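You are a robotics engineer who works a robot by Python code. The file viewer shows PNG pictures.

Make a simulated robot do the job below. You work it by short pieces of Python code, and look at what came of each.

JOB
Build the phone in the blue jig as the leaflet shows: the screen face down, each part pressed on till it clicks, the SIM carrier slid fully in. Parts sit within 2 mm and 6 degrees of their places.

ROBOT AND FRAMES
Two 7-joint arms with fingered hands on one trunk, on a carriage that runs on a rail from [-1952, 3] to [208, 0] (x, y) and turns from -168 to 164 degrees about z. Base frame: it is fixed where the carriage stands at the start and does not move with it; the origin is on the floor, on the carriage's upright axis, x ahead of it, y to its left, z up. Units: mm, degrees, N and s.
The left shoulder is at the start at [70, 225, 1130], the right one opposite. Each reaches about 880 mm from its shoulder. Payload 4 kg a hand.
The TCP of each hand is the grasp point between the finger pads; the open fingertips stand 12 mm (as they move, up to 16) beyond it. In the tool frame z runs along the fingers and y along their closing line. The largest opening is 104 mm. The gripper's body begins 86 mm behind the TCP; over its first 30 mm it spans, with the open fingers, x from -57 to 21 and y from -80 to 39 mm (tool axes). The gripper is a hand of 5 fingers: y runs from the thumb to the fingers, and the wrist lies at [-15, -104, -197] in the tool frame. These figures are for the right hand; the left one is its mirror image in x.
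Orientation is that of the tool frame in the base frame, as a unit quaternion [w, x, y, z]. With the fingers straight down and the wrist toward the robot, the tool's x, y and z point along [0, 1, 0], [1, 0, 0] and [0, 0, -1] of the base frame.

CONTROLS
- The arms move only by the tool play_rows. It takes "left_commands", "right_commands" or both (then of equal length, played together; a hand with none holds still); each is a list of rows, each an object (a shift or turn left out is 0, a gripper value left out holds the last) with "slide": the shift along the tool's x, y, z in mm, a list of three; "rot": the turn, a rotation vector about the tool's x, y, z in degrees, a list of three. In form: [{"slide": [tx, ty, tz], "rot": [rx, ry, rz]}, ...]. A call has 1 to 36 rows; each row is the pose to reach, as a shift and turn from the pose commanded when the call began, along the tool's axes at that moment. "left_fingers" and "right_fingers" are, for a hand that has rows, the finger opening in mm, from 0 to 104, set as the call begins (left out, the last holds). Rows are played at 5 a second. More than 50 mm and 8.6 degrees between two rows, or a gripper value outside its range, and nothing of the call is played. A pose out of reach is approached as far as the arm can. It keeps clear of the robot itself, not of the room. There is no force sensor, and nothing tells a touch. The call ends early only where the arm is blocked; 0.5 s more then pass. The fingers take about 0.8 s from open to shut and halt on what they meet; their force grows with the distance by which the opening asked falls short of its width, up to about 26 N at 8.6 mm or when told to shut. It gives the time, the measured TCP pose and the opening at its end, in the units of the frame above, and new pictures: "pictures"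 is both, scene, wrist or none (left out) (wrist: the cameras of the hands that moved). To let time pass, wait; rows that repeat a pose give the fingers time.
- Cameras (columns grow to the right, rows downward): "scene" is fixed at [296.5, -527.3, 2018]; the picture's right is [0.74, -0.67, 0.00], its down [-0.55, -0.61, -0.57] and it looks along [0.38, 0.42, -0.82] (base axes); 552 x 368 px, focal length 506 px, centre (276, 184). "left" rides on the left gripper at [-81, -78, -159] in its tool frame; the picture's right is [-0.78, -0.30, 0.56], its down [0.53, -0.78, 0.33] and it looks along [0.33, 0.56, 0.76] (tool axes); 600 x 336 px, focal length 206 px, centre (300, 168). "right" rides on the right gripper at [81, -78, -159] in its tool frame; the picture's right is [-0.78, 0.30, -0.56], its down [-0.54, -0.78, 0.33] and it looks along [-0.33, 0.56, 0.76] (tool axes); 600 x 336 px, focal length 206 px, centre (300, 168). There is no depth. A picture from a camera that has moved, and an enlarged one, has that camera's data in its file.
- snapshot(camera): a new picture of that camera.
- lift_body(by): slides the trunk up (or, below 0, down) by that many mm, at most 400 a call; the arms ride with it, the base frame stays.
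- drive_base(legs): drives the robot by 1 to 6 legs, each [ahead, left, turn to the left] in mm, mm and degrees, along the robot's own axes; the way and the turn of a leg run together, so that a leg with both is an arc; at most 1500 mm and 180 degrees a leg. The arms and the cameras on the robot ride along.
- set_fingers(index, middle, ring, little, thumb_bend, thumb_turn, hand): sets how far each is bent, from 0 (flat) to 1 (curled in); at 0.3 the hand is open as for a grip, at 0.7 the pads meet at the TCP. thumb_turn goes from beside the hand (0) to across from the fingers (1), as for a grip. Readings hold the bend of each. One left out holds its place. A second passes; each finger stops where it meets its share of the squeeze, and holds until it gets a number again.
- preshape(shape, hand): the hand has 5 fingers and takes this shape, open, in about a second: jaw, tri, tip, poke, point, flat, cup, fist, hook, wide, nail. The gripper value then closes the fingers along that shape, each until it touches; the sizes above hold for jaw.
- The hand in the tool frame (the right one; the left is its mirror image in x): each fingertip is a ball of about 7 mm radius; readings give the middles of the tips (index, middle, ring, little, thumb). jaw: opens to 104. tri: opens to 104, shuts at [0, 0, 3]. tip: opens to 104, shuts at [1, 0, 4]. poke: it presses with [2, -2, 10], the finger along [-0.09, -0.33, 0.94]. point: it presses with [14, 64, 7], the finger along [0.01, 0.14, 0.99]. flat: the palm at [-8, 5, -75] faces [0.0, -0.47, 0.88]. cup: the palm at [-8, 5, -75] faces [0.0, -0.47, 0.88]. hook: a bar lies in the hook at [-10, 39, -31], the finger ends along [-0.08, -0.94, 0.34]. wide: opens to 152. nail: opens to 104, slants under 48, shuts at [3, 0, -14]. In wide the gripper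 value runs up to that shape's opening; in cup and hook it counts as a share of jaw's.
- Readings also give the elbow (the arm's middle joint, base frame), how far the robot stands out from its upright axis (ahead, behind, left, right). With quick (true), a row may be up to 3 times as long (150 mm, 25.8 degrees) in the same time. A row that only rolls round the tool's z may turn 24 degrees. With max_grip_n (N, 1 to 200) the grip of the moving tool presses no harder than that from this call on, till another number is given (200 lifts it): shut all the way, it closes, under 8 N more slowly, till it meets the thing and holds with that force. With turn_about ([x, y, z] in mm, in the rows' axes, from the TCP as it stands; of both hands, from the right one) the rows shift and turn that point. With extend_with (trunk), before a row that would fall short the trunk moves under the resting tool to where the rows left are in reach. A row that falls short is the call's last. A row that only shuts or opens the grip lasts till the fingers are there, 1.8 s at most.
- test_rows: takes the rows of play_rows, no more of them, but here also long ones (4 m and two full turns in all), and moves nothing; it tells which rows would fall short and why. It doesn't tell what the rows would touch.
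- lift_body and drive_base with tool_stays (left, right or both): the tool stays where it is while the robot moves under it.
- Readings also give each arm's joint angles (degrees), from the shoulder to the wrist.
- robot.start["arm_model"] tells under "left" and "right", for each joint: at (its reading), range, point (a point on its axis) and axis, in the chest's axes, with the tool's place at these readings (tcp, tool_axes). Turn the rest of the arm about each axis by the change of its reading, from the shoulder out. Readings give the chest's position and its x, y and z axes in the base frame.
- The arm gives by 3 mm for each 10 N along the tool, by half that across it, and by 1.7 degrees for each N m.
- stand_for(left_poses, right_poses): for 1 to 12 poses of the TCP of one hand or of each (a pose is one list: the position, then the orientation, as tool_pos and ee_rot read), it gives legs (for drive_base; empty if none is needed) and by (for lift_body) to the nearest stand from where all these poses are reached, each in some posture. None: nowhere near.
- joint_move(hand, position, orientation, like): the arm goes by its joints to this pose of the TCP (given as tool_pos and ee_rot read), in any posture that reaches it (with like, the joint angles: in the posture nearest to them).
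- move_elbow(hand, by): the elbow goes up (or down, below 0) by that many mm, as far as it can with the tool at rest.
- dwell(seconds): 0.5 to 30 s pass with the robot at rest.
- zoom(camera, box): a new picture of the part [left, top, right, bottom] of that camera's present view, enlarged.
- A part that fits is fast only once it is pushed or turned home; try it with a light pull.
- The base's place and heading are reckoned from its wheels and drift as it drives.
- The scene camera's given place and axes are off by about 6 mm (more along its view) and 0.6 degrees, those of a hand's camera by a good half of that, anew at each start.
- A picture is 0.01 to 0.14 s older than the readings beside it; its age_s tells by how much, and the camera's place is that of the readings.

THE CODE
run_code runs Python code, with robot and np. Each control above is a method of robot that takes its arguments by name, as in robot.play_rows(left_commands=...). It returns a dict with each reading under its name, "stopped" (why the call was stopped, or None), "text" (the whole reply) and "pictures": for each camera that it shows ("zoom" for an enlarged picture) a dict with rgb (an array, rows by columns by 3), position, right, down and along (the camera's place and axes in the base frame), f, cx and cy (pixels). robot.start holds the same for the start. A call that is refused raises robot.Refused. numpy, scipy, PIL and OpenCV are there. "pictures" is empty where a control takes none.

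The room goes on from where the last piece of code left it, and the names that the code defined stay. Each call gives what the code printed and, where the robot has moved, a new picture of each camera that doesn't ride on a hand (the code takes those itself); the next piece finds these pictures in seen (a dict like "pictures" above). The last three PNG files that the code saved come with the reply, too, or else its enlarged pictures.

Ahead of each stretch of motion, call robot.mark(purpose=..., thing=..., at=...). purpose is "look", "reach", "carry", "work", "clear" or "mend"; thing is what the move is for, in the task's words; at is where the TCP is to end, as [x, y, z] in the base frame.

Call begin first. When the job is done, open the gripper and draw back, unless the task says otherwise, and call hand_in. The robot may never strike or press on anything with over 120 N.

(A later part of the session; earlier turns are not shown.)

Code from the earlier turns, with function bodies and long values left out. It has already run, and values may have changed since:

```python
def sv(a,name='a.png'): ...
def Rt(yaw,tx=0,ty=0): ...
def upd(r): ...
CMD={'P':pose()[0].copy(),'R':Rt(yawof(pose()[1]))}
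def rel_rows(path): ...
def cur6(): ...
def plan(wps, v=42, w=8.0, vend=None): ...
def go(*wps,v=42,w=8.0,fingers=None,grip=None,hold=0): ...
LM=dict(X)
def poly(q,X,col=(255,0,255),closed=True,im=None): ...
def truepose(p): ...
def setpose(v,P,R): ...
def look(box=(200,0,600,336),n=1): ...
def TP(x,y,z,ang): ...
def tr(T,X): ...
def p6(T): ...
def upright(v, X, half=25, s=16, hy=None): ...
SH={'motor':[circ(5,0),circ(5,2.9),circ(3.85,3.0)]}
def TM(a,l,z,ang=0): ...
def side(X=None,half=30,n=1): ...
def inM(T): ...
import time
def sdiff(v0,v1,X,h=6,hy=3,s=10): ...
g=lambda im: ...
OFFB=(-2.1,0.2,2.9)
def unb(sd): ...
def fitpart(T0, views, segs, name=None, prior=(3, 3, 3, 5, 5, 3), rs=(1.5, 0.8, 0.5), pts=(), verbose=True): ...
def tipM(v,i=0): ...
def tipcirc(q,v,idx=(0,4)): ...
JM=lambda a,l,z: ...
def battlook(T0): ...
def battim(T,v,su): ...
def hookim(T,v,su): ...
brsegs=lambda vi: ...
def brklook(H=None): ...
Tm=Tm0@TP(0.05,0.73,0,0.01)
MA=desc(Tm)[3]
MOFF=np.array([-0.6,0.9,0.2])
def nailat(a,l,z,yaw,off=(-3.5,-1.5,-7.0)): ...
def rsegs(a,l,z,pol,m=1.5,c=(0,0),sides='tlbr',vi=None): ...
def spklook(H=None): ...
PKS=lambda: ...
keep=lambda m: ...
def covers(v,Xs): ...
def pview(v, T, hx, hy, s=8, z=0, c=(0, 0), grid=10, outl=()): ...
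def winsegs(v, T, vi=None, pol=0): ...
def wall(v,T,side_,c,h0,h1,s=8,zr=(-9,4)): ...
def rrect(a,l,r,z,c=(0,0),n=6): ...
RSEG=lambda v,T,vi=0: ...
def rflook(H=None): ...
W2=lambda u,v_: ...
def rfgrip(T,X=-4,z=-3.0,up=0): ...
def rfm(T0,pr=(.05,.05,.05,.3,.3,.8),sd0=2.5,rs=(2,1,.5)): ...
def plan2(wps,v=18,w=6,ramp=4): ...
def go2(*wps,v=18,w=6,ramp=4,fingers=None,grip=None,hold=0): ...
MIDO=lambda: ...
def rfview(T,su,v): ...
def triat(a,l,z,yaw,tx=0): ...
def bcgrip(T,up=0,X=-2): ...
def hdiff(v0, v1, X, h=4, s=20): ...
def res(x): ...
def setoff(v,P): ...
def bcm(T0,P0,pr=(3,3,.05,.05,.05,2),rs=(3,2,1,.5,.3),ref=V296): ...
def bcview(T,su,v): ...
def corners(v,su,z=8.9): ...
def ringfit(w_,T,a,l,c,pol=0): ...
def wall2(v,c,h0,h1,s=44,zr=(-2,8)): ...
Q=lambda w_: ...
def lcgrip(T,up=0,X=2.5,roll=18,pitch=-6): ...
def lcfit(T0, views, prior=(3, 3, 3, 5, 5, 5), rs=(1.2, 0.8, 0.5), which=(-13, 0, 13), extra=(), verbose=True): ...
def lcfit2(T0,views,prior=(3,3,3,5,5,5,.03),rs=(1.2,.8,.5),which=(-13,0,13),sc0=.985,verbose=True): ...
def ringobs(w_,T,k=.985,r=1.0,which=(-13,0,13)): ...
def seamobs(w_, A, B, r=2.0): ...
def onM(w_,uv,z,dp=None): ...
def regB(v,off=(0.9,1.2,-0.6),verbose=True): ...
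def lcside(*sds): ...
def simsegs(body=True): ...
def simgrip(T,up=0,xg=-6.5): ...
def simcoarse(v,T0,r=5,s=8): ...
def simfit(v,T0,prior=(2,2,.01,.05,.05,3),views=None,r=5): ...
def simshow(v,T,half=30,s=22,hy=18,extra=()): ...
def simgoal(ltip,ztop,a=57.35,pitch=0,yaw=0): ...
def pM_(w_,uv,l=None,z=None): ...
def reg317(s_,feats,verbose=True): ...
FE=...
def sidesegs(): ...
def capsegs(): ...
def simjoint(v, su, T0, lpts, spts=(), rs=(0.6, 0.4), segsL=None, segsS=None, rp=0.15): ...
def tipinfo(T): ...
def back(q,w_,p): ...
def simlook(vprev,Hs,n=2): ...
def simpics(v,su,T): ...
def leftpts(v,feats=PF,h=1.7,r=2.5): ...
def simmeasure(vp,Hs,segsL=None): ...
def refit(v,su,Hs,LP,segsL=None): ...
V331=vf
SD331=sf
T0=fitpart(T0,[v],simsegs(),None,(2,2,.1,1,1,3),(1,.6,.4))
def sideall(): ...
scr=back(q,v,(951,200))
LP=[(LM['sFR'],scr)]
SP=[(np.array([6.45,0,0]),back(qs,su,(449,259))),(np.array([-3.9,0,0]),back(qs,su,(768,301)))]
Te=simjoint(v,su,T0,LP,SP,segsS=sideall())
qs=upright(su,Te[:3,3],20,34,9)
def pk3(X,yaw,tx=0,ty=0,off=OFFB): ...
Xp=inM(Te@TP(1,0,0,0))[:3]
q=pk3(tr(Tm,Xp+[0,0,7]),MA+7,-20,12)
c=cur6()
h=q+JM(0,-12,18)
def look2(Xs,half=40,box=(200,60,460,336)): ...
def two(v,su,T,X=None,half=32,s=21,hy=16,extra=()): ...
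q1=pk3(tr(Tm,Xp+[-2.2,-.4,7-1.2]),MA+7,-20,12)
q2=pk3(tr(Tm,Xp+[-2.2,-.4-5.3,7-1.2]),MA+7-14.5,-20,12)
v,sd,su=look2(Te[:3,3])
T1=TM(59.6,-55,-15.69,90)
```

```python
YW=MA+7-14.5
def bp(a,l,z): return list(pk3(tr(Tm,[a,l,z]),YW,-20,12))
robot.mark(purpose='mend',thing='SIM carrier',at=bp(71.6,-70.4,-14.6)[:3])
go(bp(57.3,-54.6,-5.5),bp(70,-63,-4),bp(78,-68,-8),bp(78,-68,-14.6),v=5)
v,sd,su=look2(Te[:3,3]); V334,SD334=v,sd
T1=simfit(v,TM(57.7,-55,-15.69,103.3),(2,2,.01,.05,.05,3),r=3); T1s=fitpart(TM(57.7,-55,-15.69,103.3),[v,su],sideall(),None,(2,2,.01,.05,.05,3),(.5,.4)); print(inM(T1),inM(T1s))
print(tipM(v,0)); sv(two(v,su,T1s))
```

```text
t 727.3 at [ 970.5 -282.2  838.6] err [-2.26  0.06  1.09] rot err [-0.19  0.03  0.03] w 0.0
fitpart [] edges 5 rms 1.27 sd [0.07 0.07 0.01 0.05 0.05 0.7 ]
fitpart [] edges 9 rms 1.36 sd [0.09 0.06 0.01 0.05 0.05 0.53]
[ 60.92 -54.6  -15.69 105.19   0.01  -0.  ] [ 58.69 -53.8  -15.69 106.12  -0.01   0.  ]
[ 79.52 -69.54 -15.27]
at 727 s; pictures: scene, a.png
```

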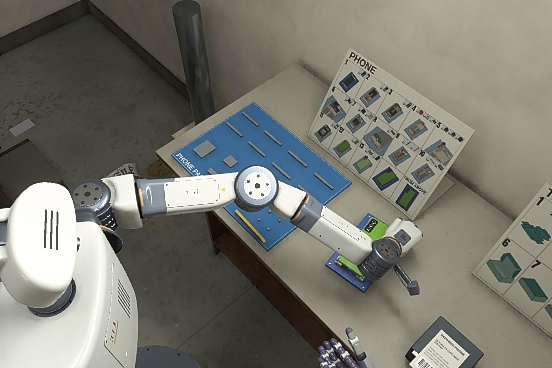

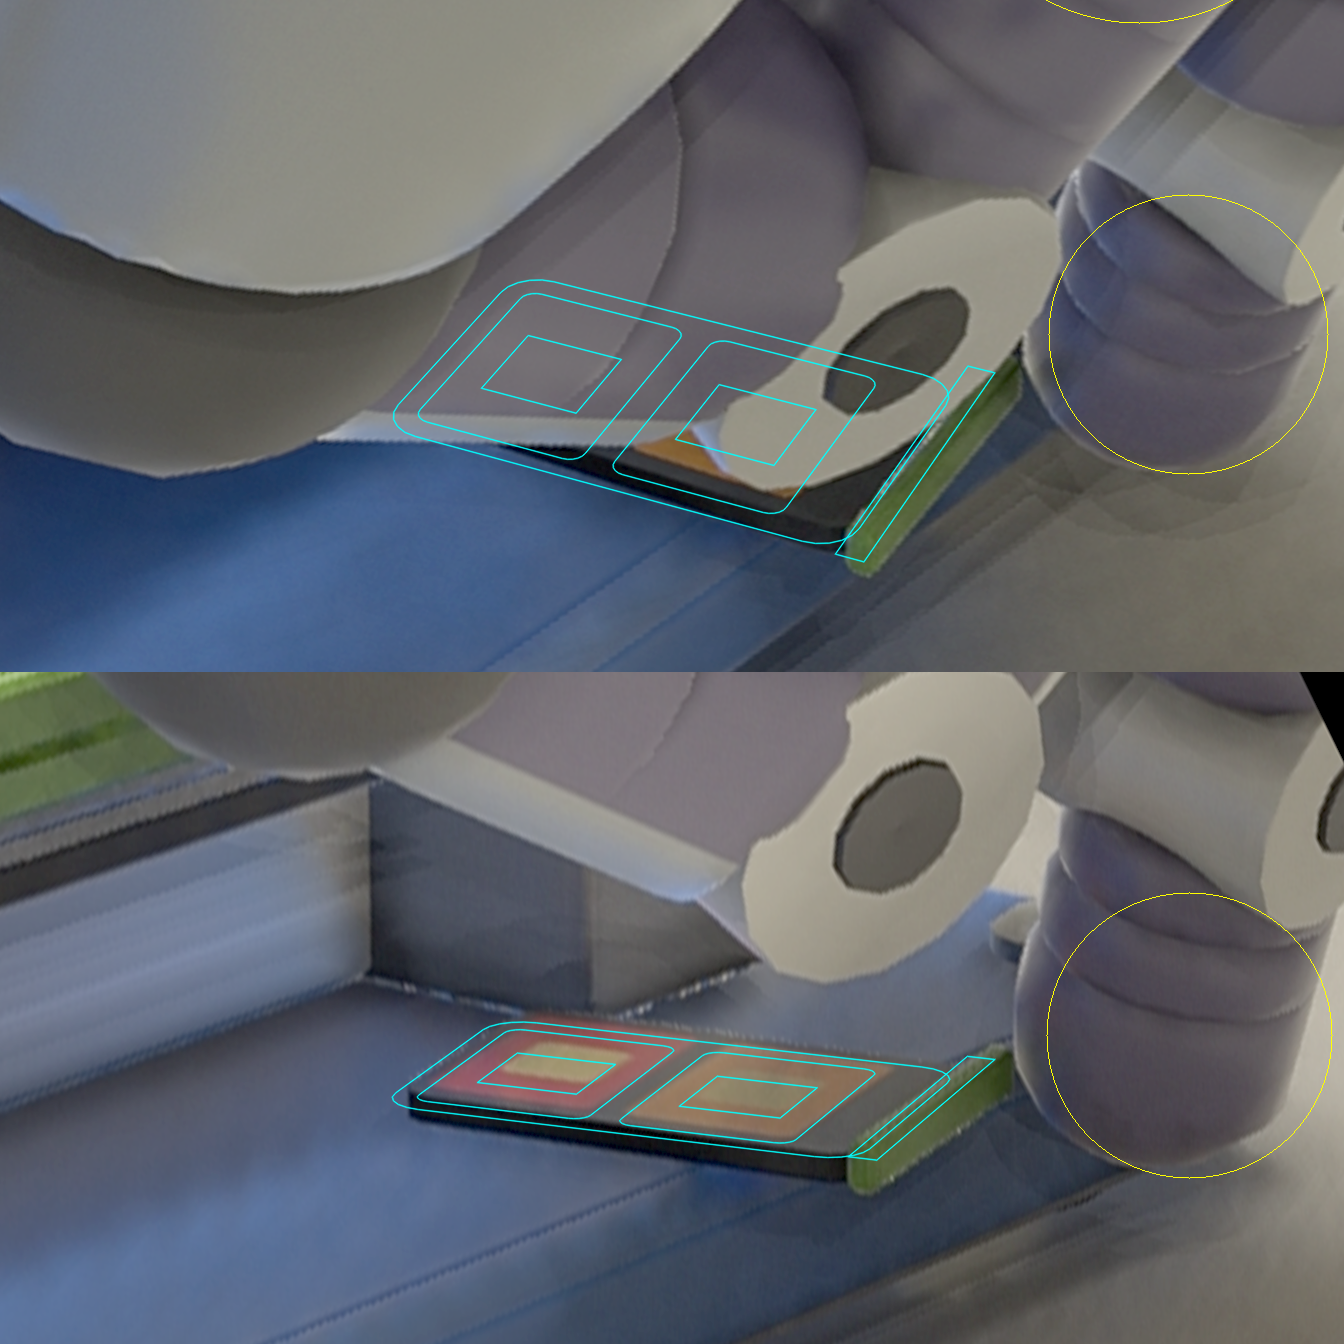

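```python
def sidefit(su,T0,r=4):
    best=None
    T=simcoarse(su,T0,r); s=[(A,B,p,None) for A,B,p,_ in simsegs()]
    return fitpart(T,[su],s,None,(2,2,.01,.05,.05,8),(.5,.4,.3,.3))
T1=sidefit(su,TM(60,-54,-15.69,103.3)); print(inM(T1))
sv(np.hstack([pview(su,Tm,20,18,s=17,z=-15.69,c=(65,-57),grid=5,outl=[tr(np.linalg.inv(Tm)@T1,o) for o in SH['sim']]),pview(v,Tm,20,18,s=17,z=-15.69,c=(65,-57),grid=5,outl=[tr(np.linalg.inv(Tm)@T1,o) for o in SH['sim']])]),'b.png')
print('far cap end',tr(np.linalg.inv(Tm)@T1,[-12.7,-8.4,0]),'near',tr(np.linalg.inv(Tm)@T1,[-12.7,8.4,0]))
```

```text
fitpart [] edges 16 rms 0.86 sd [0.05 0.03 0.01 0.05 0.05 0.35]
[ 60.23 -53.51 -15.69 101.92  -0.01  -0.03]
far cap end [ 71.07 -64.2  -15.69] near [ 54.63 -67.67 -15.7 ]
at 727 s; pictures: b.png
```

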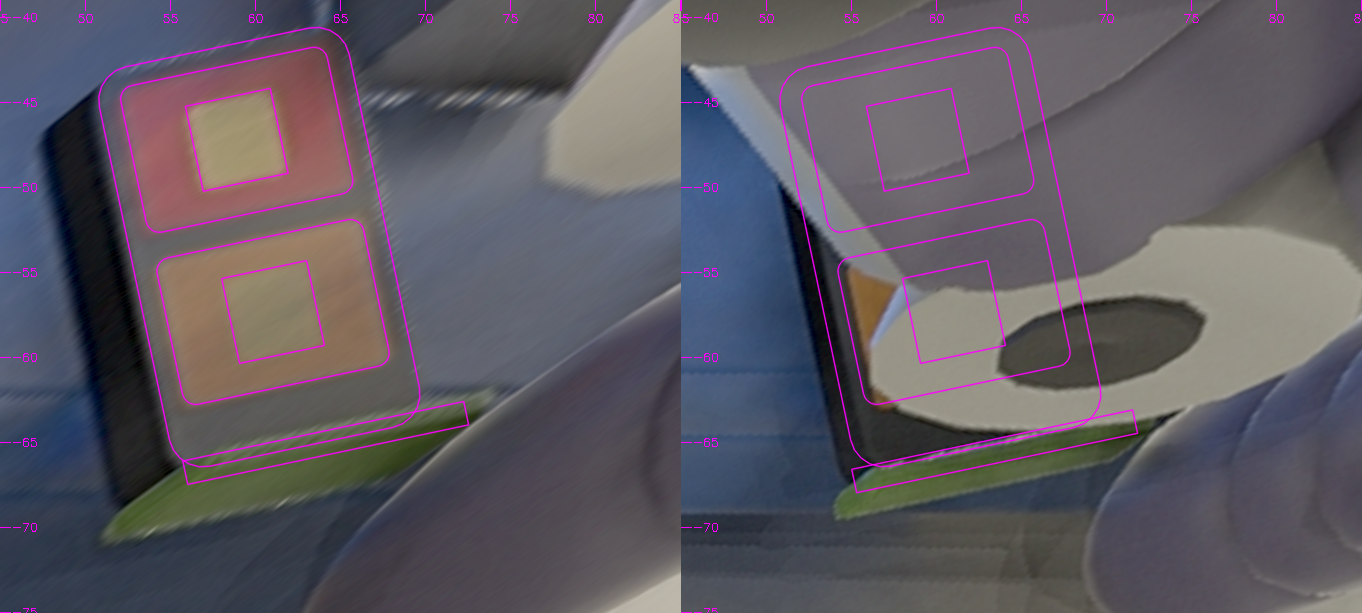

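```python
go(bp(78.2,-66.3,-13.2),bp(77.2,-66.3,-13.2),bp(74.2,-69.2,-13.8),v=1.0)
v,sd,su=look2(Te[:3,3]); V335,SD335=v,sd
T2=sidefit(su,TM(59.5,-54,-15.69,93)); print(inM(T2))
sv(np.hstack([pview(su,Tm,20,18,s=17,z=-15.69,c=(65,-57),grid=5,outl=[tr(np.linalg.inv(Tm)@T2,o) for o in SH['sim']]),pview(v,Tm,20,18,s=17,z=-15.69,c=(65,-57),grid=5,outl=[tr(np.linalg.inv(Tm)@T2,o) for o in SH['sim']])]),'b.png')
print('far cap end',tr(np.linalg.inv(Tm)@T2,[-12.7,-8.4,0]),'near',tr(np.linalg.inv(Tm)@T2,[-12.7,8.4,0]))
sv(two(v,su,T2))
```

```text
t 729.4 at [ 968.3 -283.6  837.5] err [-0.87  0.39 -0.82] rot err [-0.19  0.03  0.03] w 0.0
fitpart [] edges 16 rms 0.89 sd [0.05 0.03 0.01 0.05 0.05 0.36]
[ 59.39 -53.08 -15.69 101.04   0.01  -0.03]
far cap end [ 70.07 -63.94 -15.68] near [ 53.58 -67.15 -15.69]
at 729 s; pictures: scene, b.png, a.png
```

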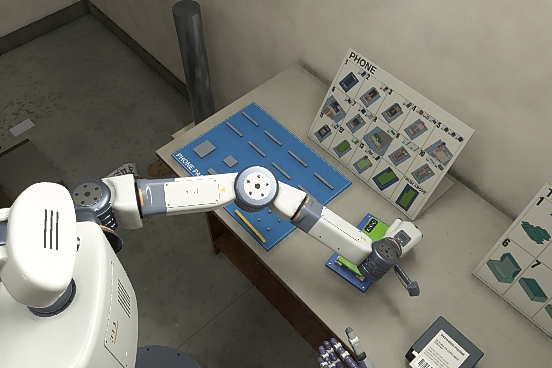

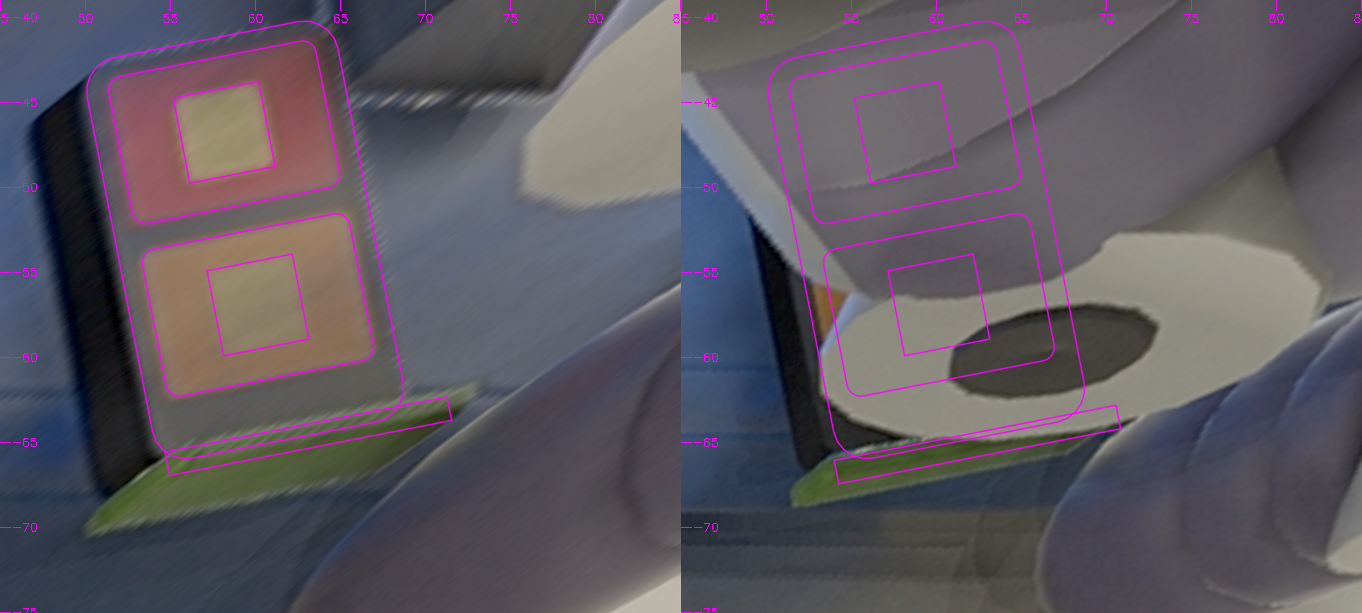

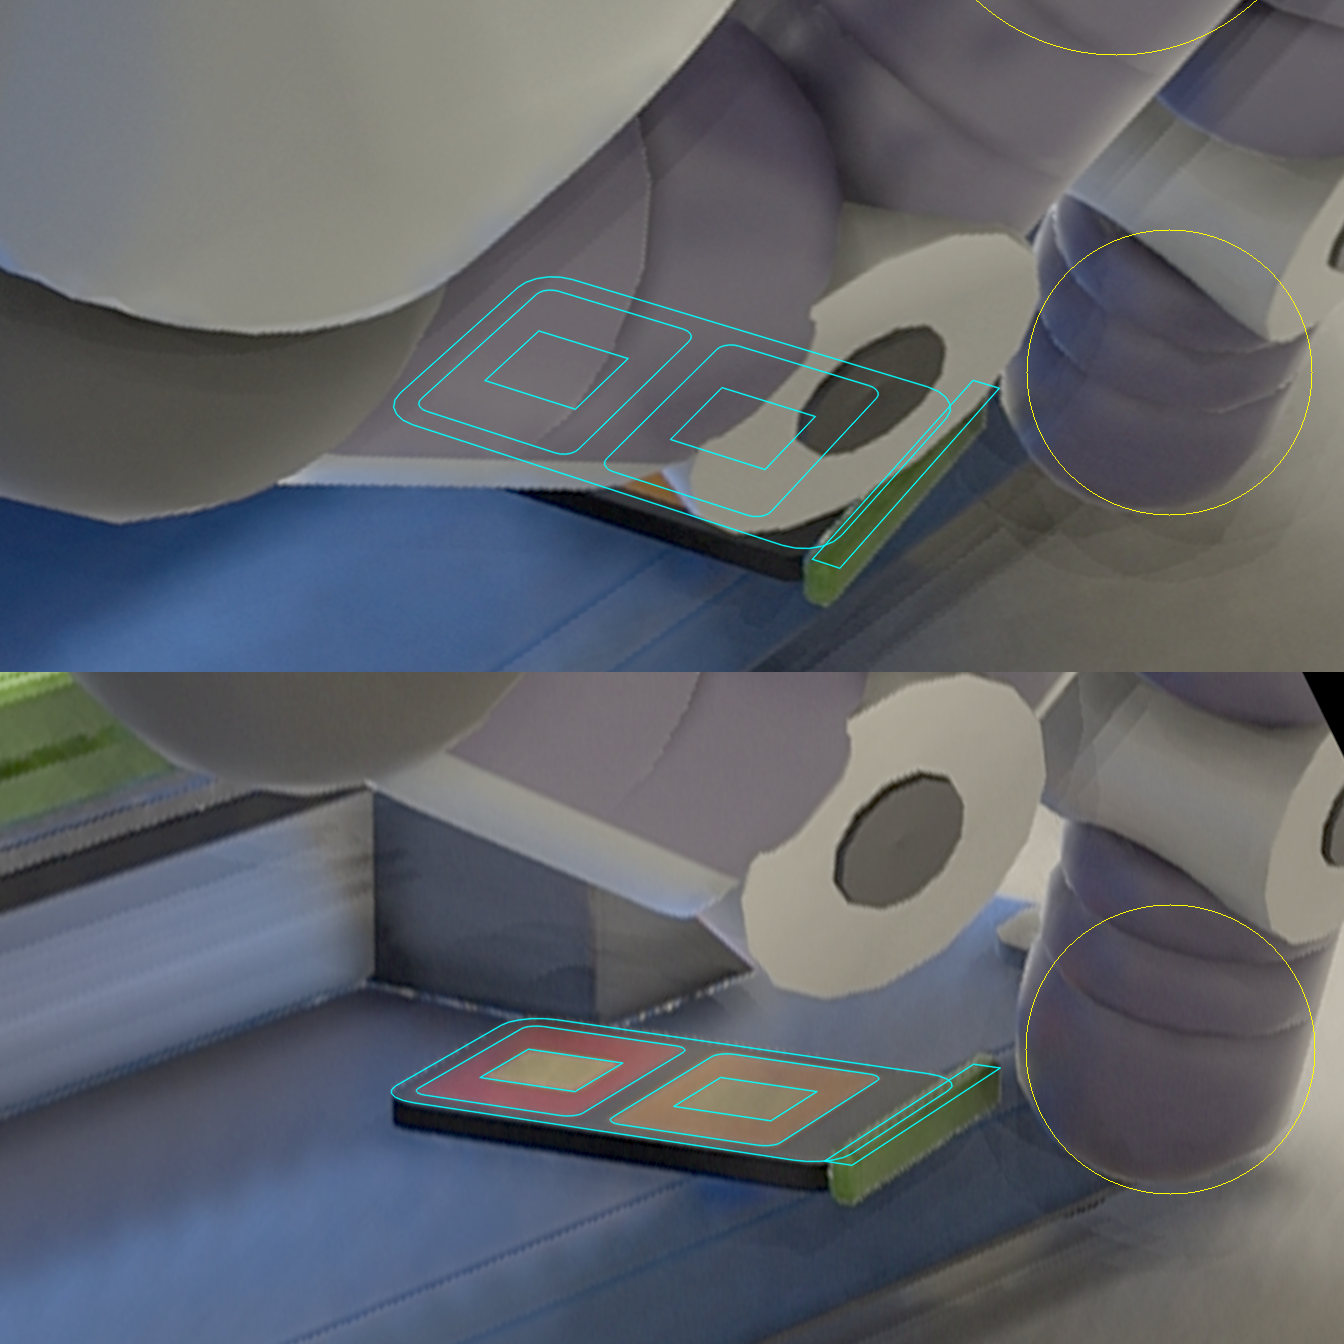

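```python
robot.mark(purpose='mend',thing='SIM carrier',at=bp(54.6,-72.4,-15.6)[:3])
go(bp(73,-74.5,-14.5),bp(63,-77.2,-15.6),bp(57.8,-76.2,-15.6),v=3.5)
go(bp(55.2,-72.9,-15.6),v=.9)
v,sd,su=look2(Te[:3,3]); V336,SD336=v,sd
T3=sidefit(su,TM(59,-52,-15.69,95)); print(inM(T3))
def plan2v(v,su,T): return np.hstack([pview(w_,Tm,20,18,s=17,z=-15.69,c=(60,-57),grid=5,outl=[tr(np.linalg.inv(Tm)@T,o) for o in SH['sim']]) for w_ in (su,v)])
sv(plan2v(v,su,T3),'b.png')
print('far cap end',tr(np.linalg.inv(Tm)@T3,[-12.7,-8.4,0]),'near',tr(np.linalg.inv(Tm)@T3,[-12.7,8.4,0]))
sv(two(v,su,T3))
```

```text
t 731.4 at [ 953.6 -292.3  837.5] err [-0.34  0.97  0.95] rot err [-0.11  0.11  0.06] w 0.0
t 732.7 at [ 952.  -288.9  836.9] err [1.11 1.47 0.34] rot err [-0.19  0.03  0.03] w 0.0
fitpart [] edges 13 rms 1.61 sd [0.08 0.05 0.01 0.05 0.05 0.58]
[ 58.04 -52.98 -15.69 100.     0.03  -0.01]
far cap end [ 68.51 -64.03 -15.68] near [ 51.97 -66.94 -15.69]
at 733 s; pictures: scene, b.png, a.png
```

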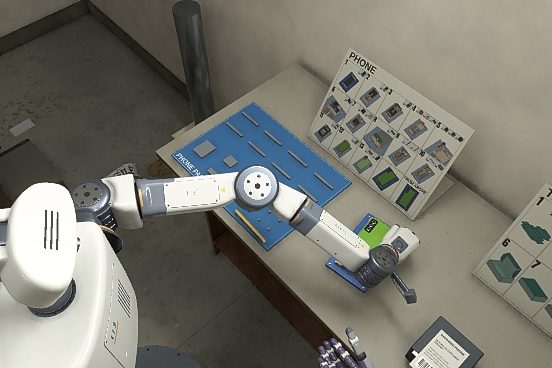

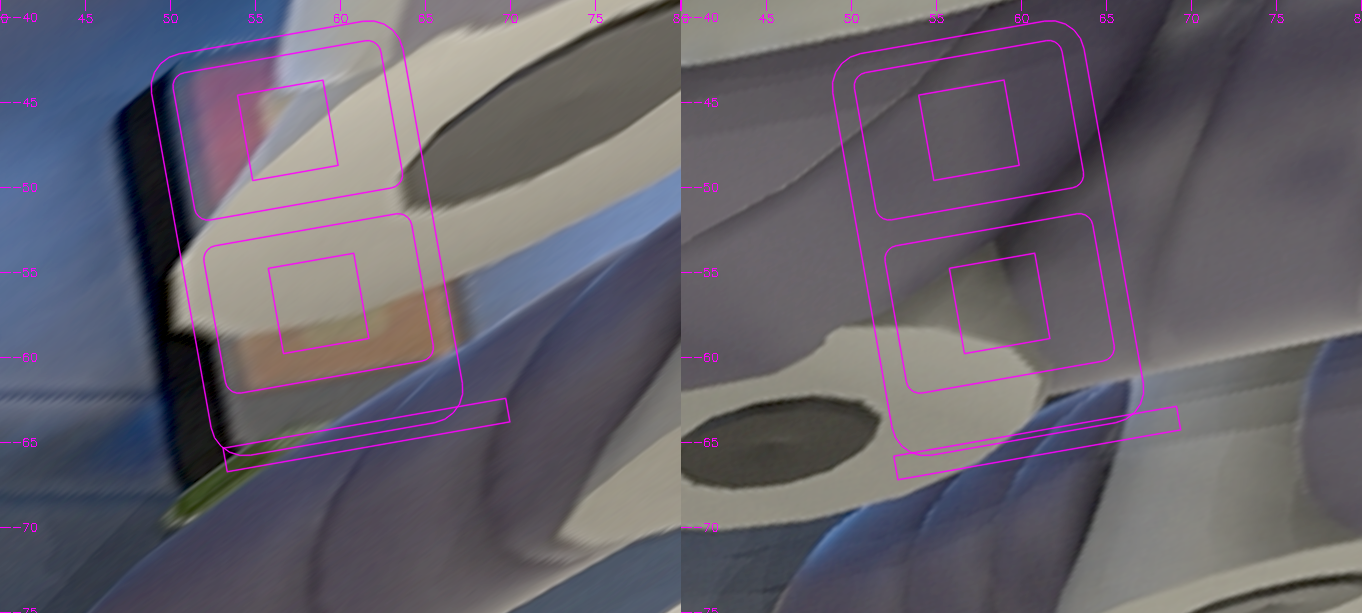

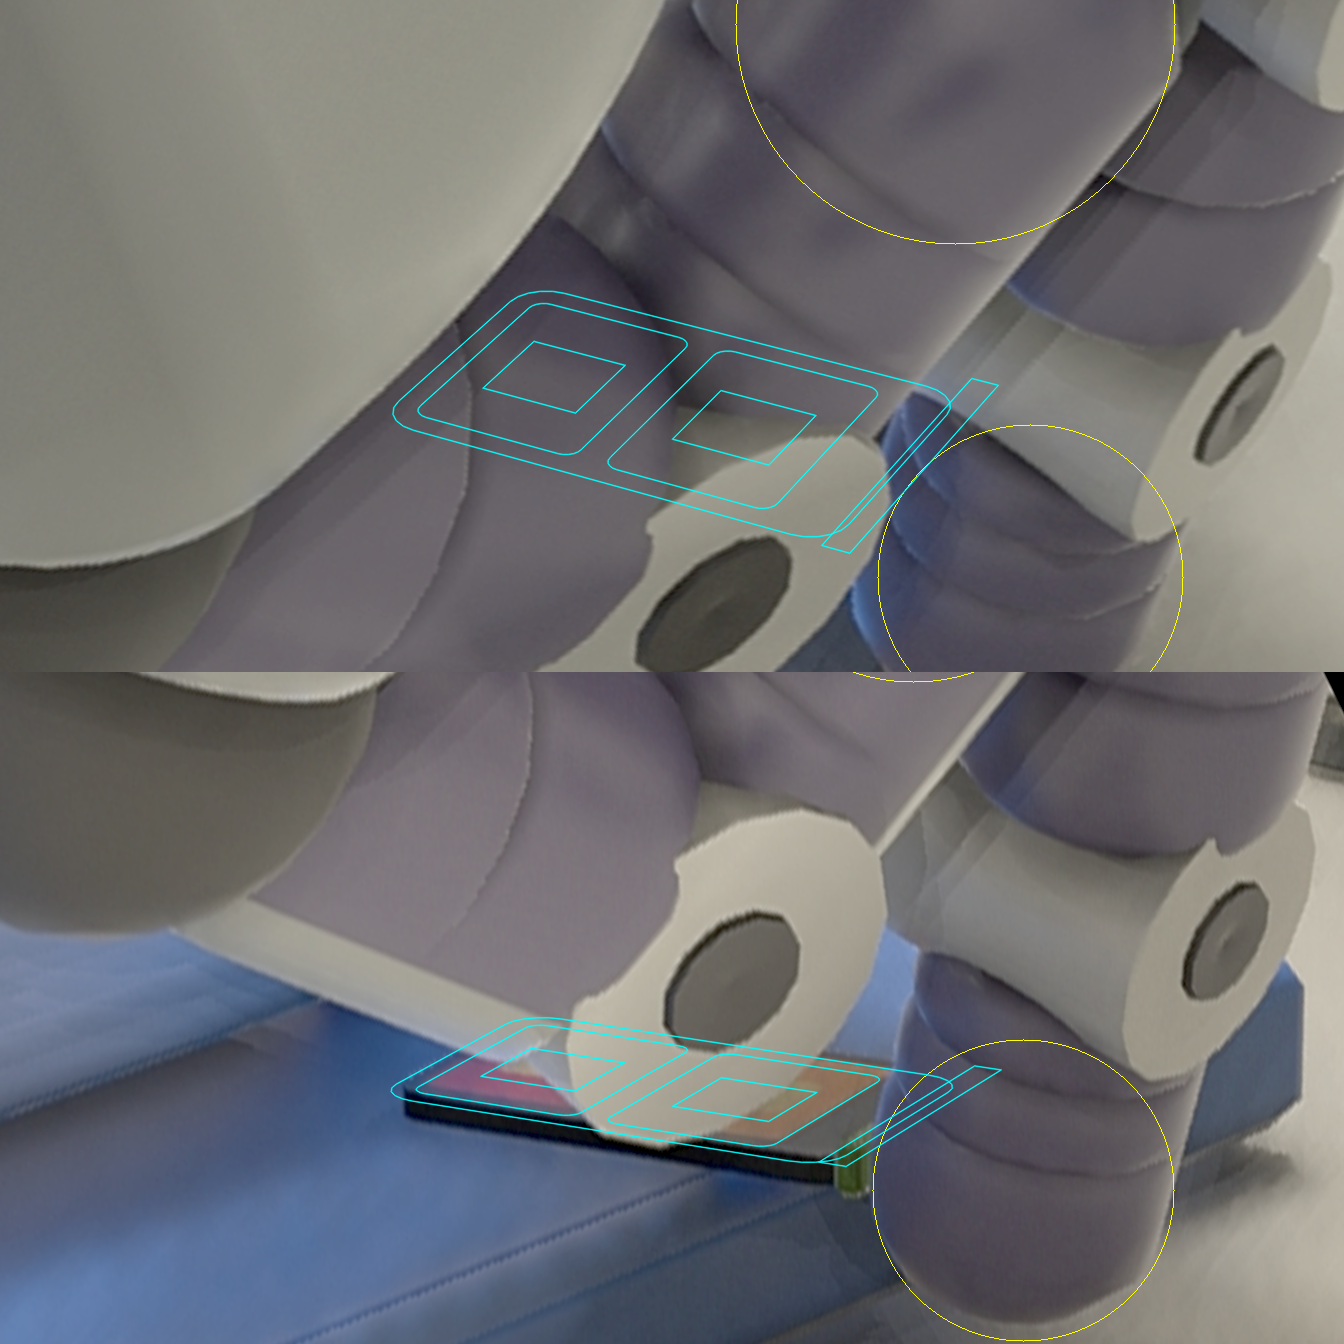

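```python
go(bp(53.7,-71.0,-15.6),v=.8)
v,sd,su=look2(Te[:3,3]); V337,SD337=v,sd
sv(np.hstack([pview(unb(s_),Tm,13,18,s=17,z=-15.69,c=(58,-55),grid=5) for s_ in (SD335,SD336,SD337)]),'b.png')
sv(np.vstack([g(upright(unb(s_),TM(57,-55,-16)[:3,3],18,38,5)['rgb']) for s_ in (SD335,SD336,SD337)]))
```

```text
t 733.8 at [ 949.5 -289.2  837.9] err [ 0.36 -0.49  1.34] rot err [-0.19  0.03  0.03] w 0.0
side reg 5 [-0.12 -0.19 -0.64 -0.01  0.04  0.  ]
at 734 s; pictures: scene, b.png, a.png
```

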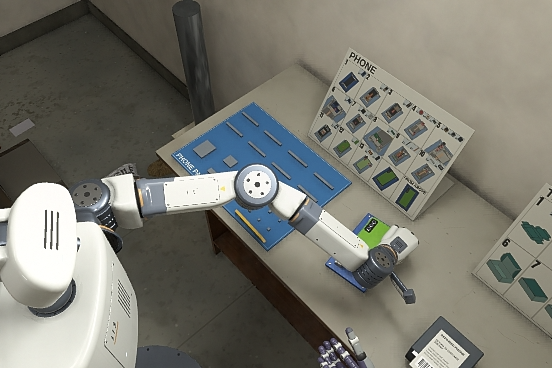

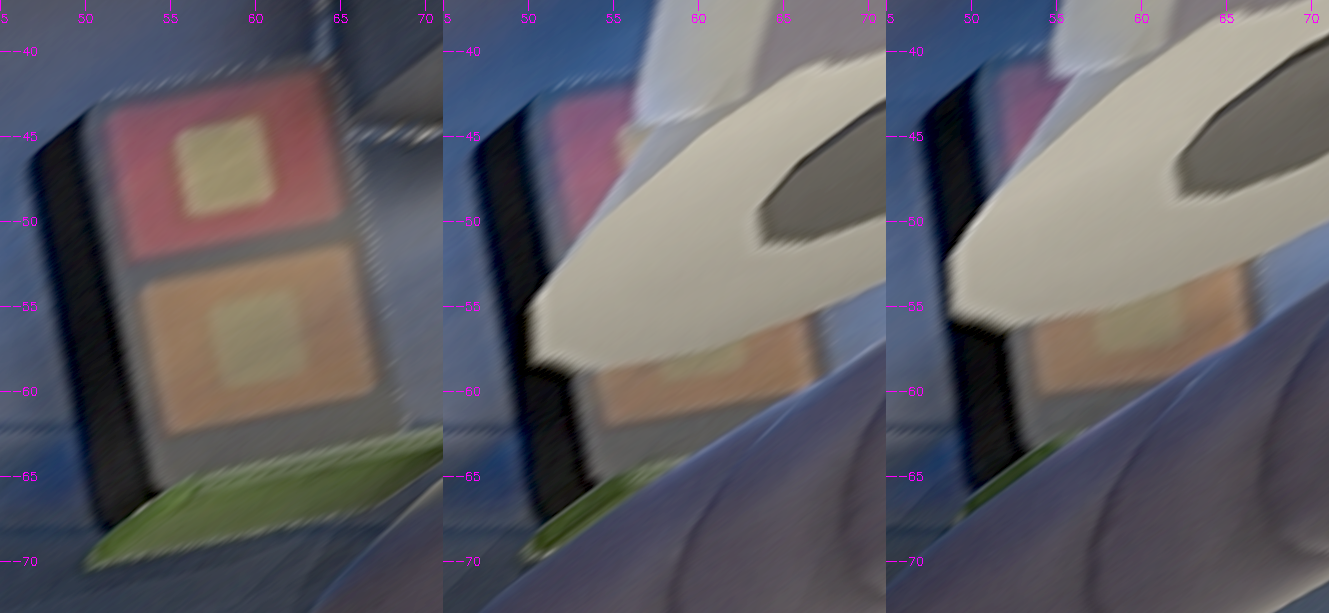

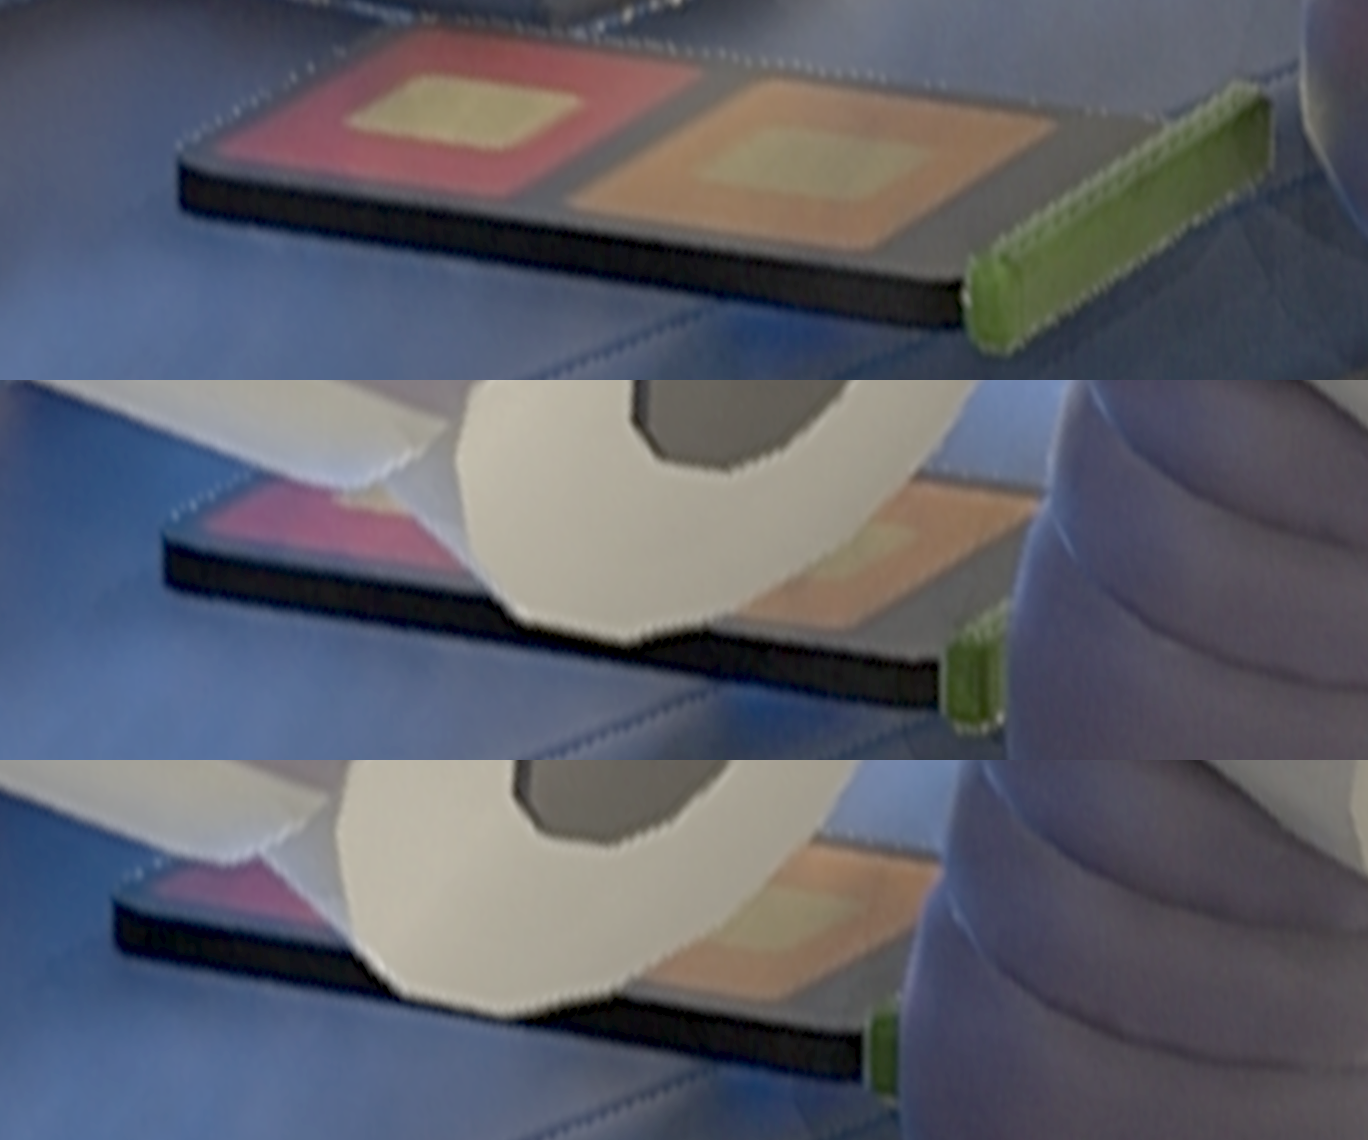

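```python
YW=MA+5
robot.mark(purpose='mend',thing='SIM carrier',at=bp(58,-54.5,-9.9)[:3])
c=cur6(); go(list(c+JM(0,-1.5,5)),bp(56,-62,-3.5),bp(57.5,-50,-4.2),bp(57.5,-49.8,-7.2),v=5,w=4)
go(bp(57.5,-49.8,-9.8),v=1.5)
v,sd,su=look2(Te[:3,3]); V338,SD338=v,sd
T4_=TM(59.3,-51,-15.69,96.3)
def capfit(su,T0,v=None):
    s=rsegs(8.8,12.4,0,0,1.2,(-3.9,0),'b')+[(np.array([11,7.5,-.15]),np.array([-10,7.5,-.15]),0,None),(np.array([11,7.5,-1.55]),np.array([-10,7.5,-1.55]),0,None),(np.array([-13.35,7.3,-1.5]),np.array([-13.35,-7.3,-1.5]),0,None)]
    return fitpart(T0,[su],s,None,(2,2,.01,.05,.05,8),(.25,.2,.15))
T4_=capfit(su,T4_); print(inM(T4_))
sv(plan2v(v,su,T4_),'b.png'); sv(two(v,su,T4_))
```

```text
t 736.0 at [ 949.3 -268.9  845.7] err [-0.28 -1.43  0.76] rot err [-0.03 -0.19 -0.04] w 0.0
t 737.2 at [ 948.8 -268.1  843.6] err [-0.78 -0.63  1.26] rot err [-0.03 -0.19 -0.04] w 0.0
side reg 6 [-0.95 -0.3   0.09 -0.07  0.1  -0.1 ]
fitpart [] edges 4 rms 0.53 sd [0.08 0.05 0.01 0.05 0.05 0.52]
[ 59.1  -50.81 -15.69  97.05  -0.    -0.  ]
at 737 s; pictures: scene, b.png, a.png
```

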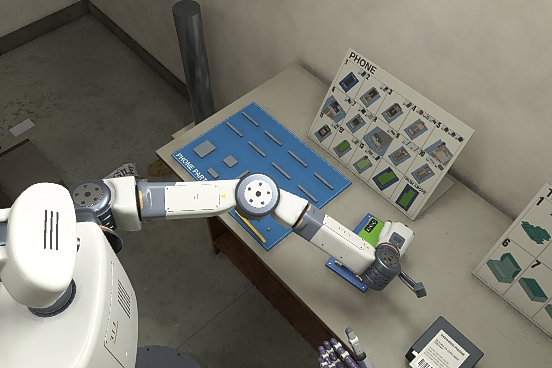

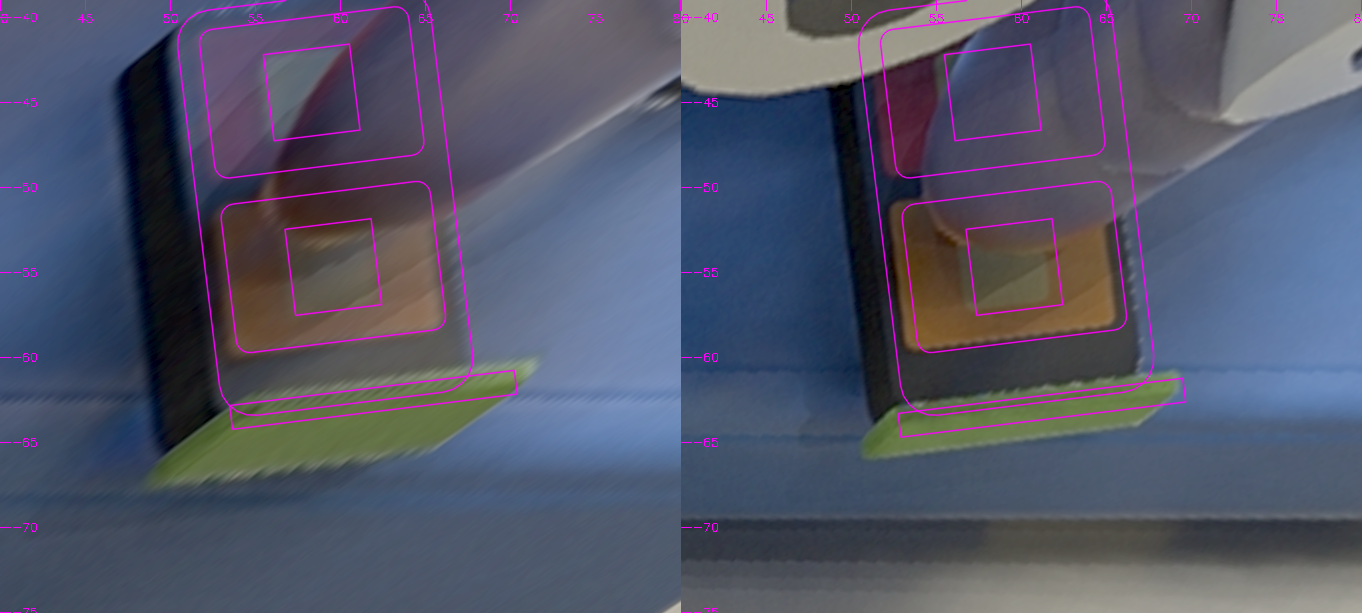

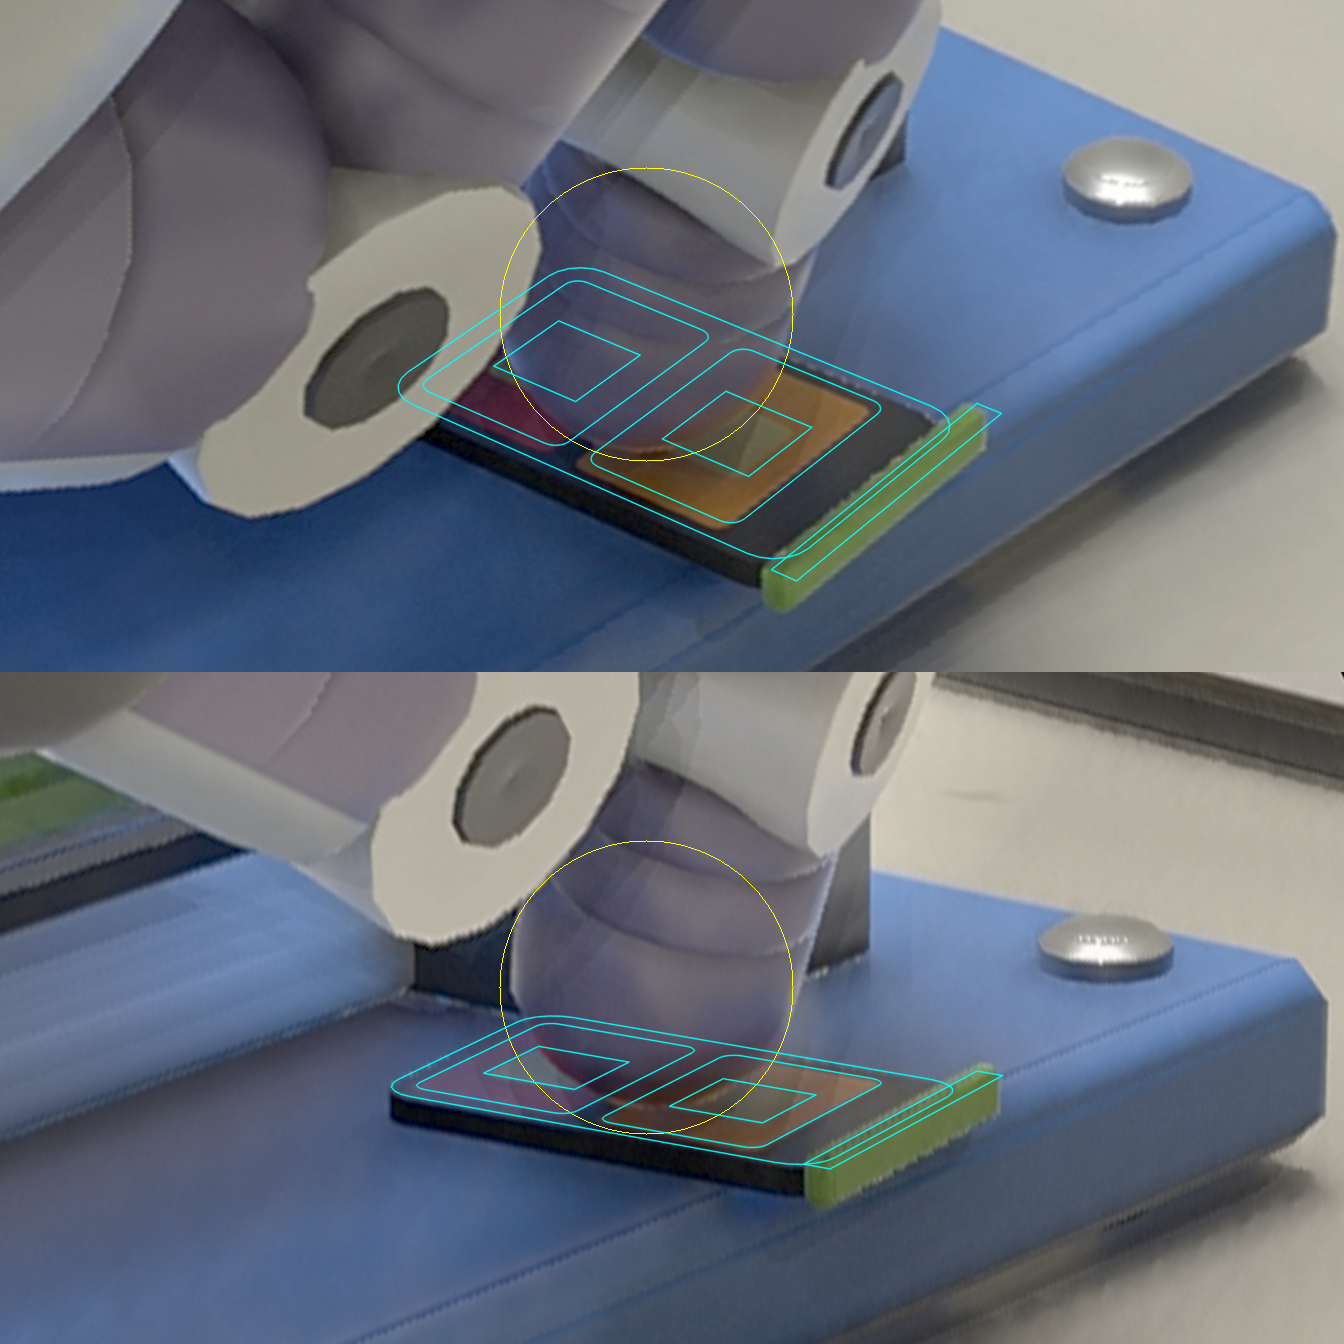

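```python
go(bp(57.5,-50.0,-10.5),bp(57.5,-54.6,-10.3),v=1.0)
v,sd,su=look2(Te[:3,3]); V339,SD339=v,sd
d=sdiff(SD338,SD339,tr(T4_,[-12.7,6,-.5]),2.5,2,s=10)
T5=sidefit(su,TM(59.1,-55.5,-15.69,96.5),2.5); T5=capfit(su,T5); print(inM(T5))
sv(plan2v(v,su,T5),'b.png'); sv(two(v,su,T5))
```

```text
t 738.9 at [ 950.2 -271.7  843.6] err [-0.07  0.52  1.76] rot err [-0.03 -0.19 -0.04] w 0.0
side reg 6 [-1.05 -0.09  0.25 -0.07  0.08 -0.1 ]
fitpart [] edges 15 rms 1.32 sd [0.06 0.04 0.01 0.05 0.05 0.48]
fitpart [] edges 4 rms 0.48 sd [0.07 0.05 0.01 0.05 0.05 0.46]
[ 59.6  -54.66 -15.69  96.95  -0.03  -0.02]
at 739 s; pictures: scene, b.png, a.png
```

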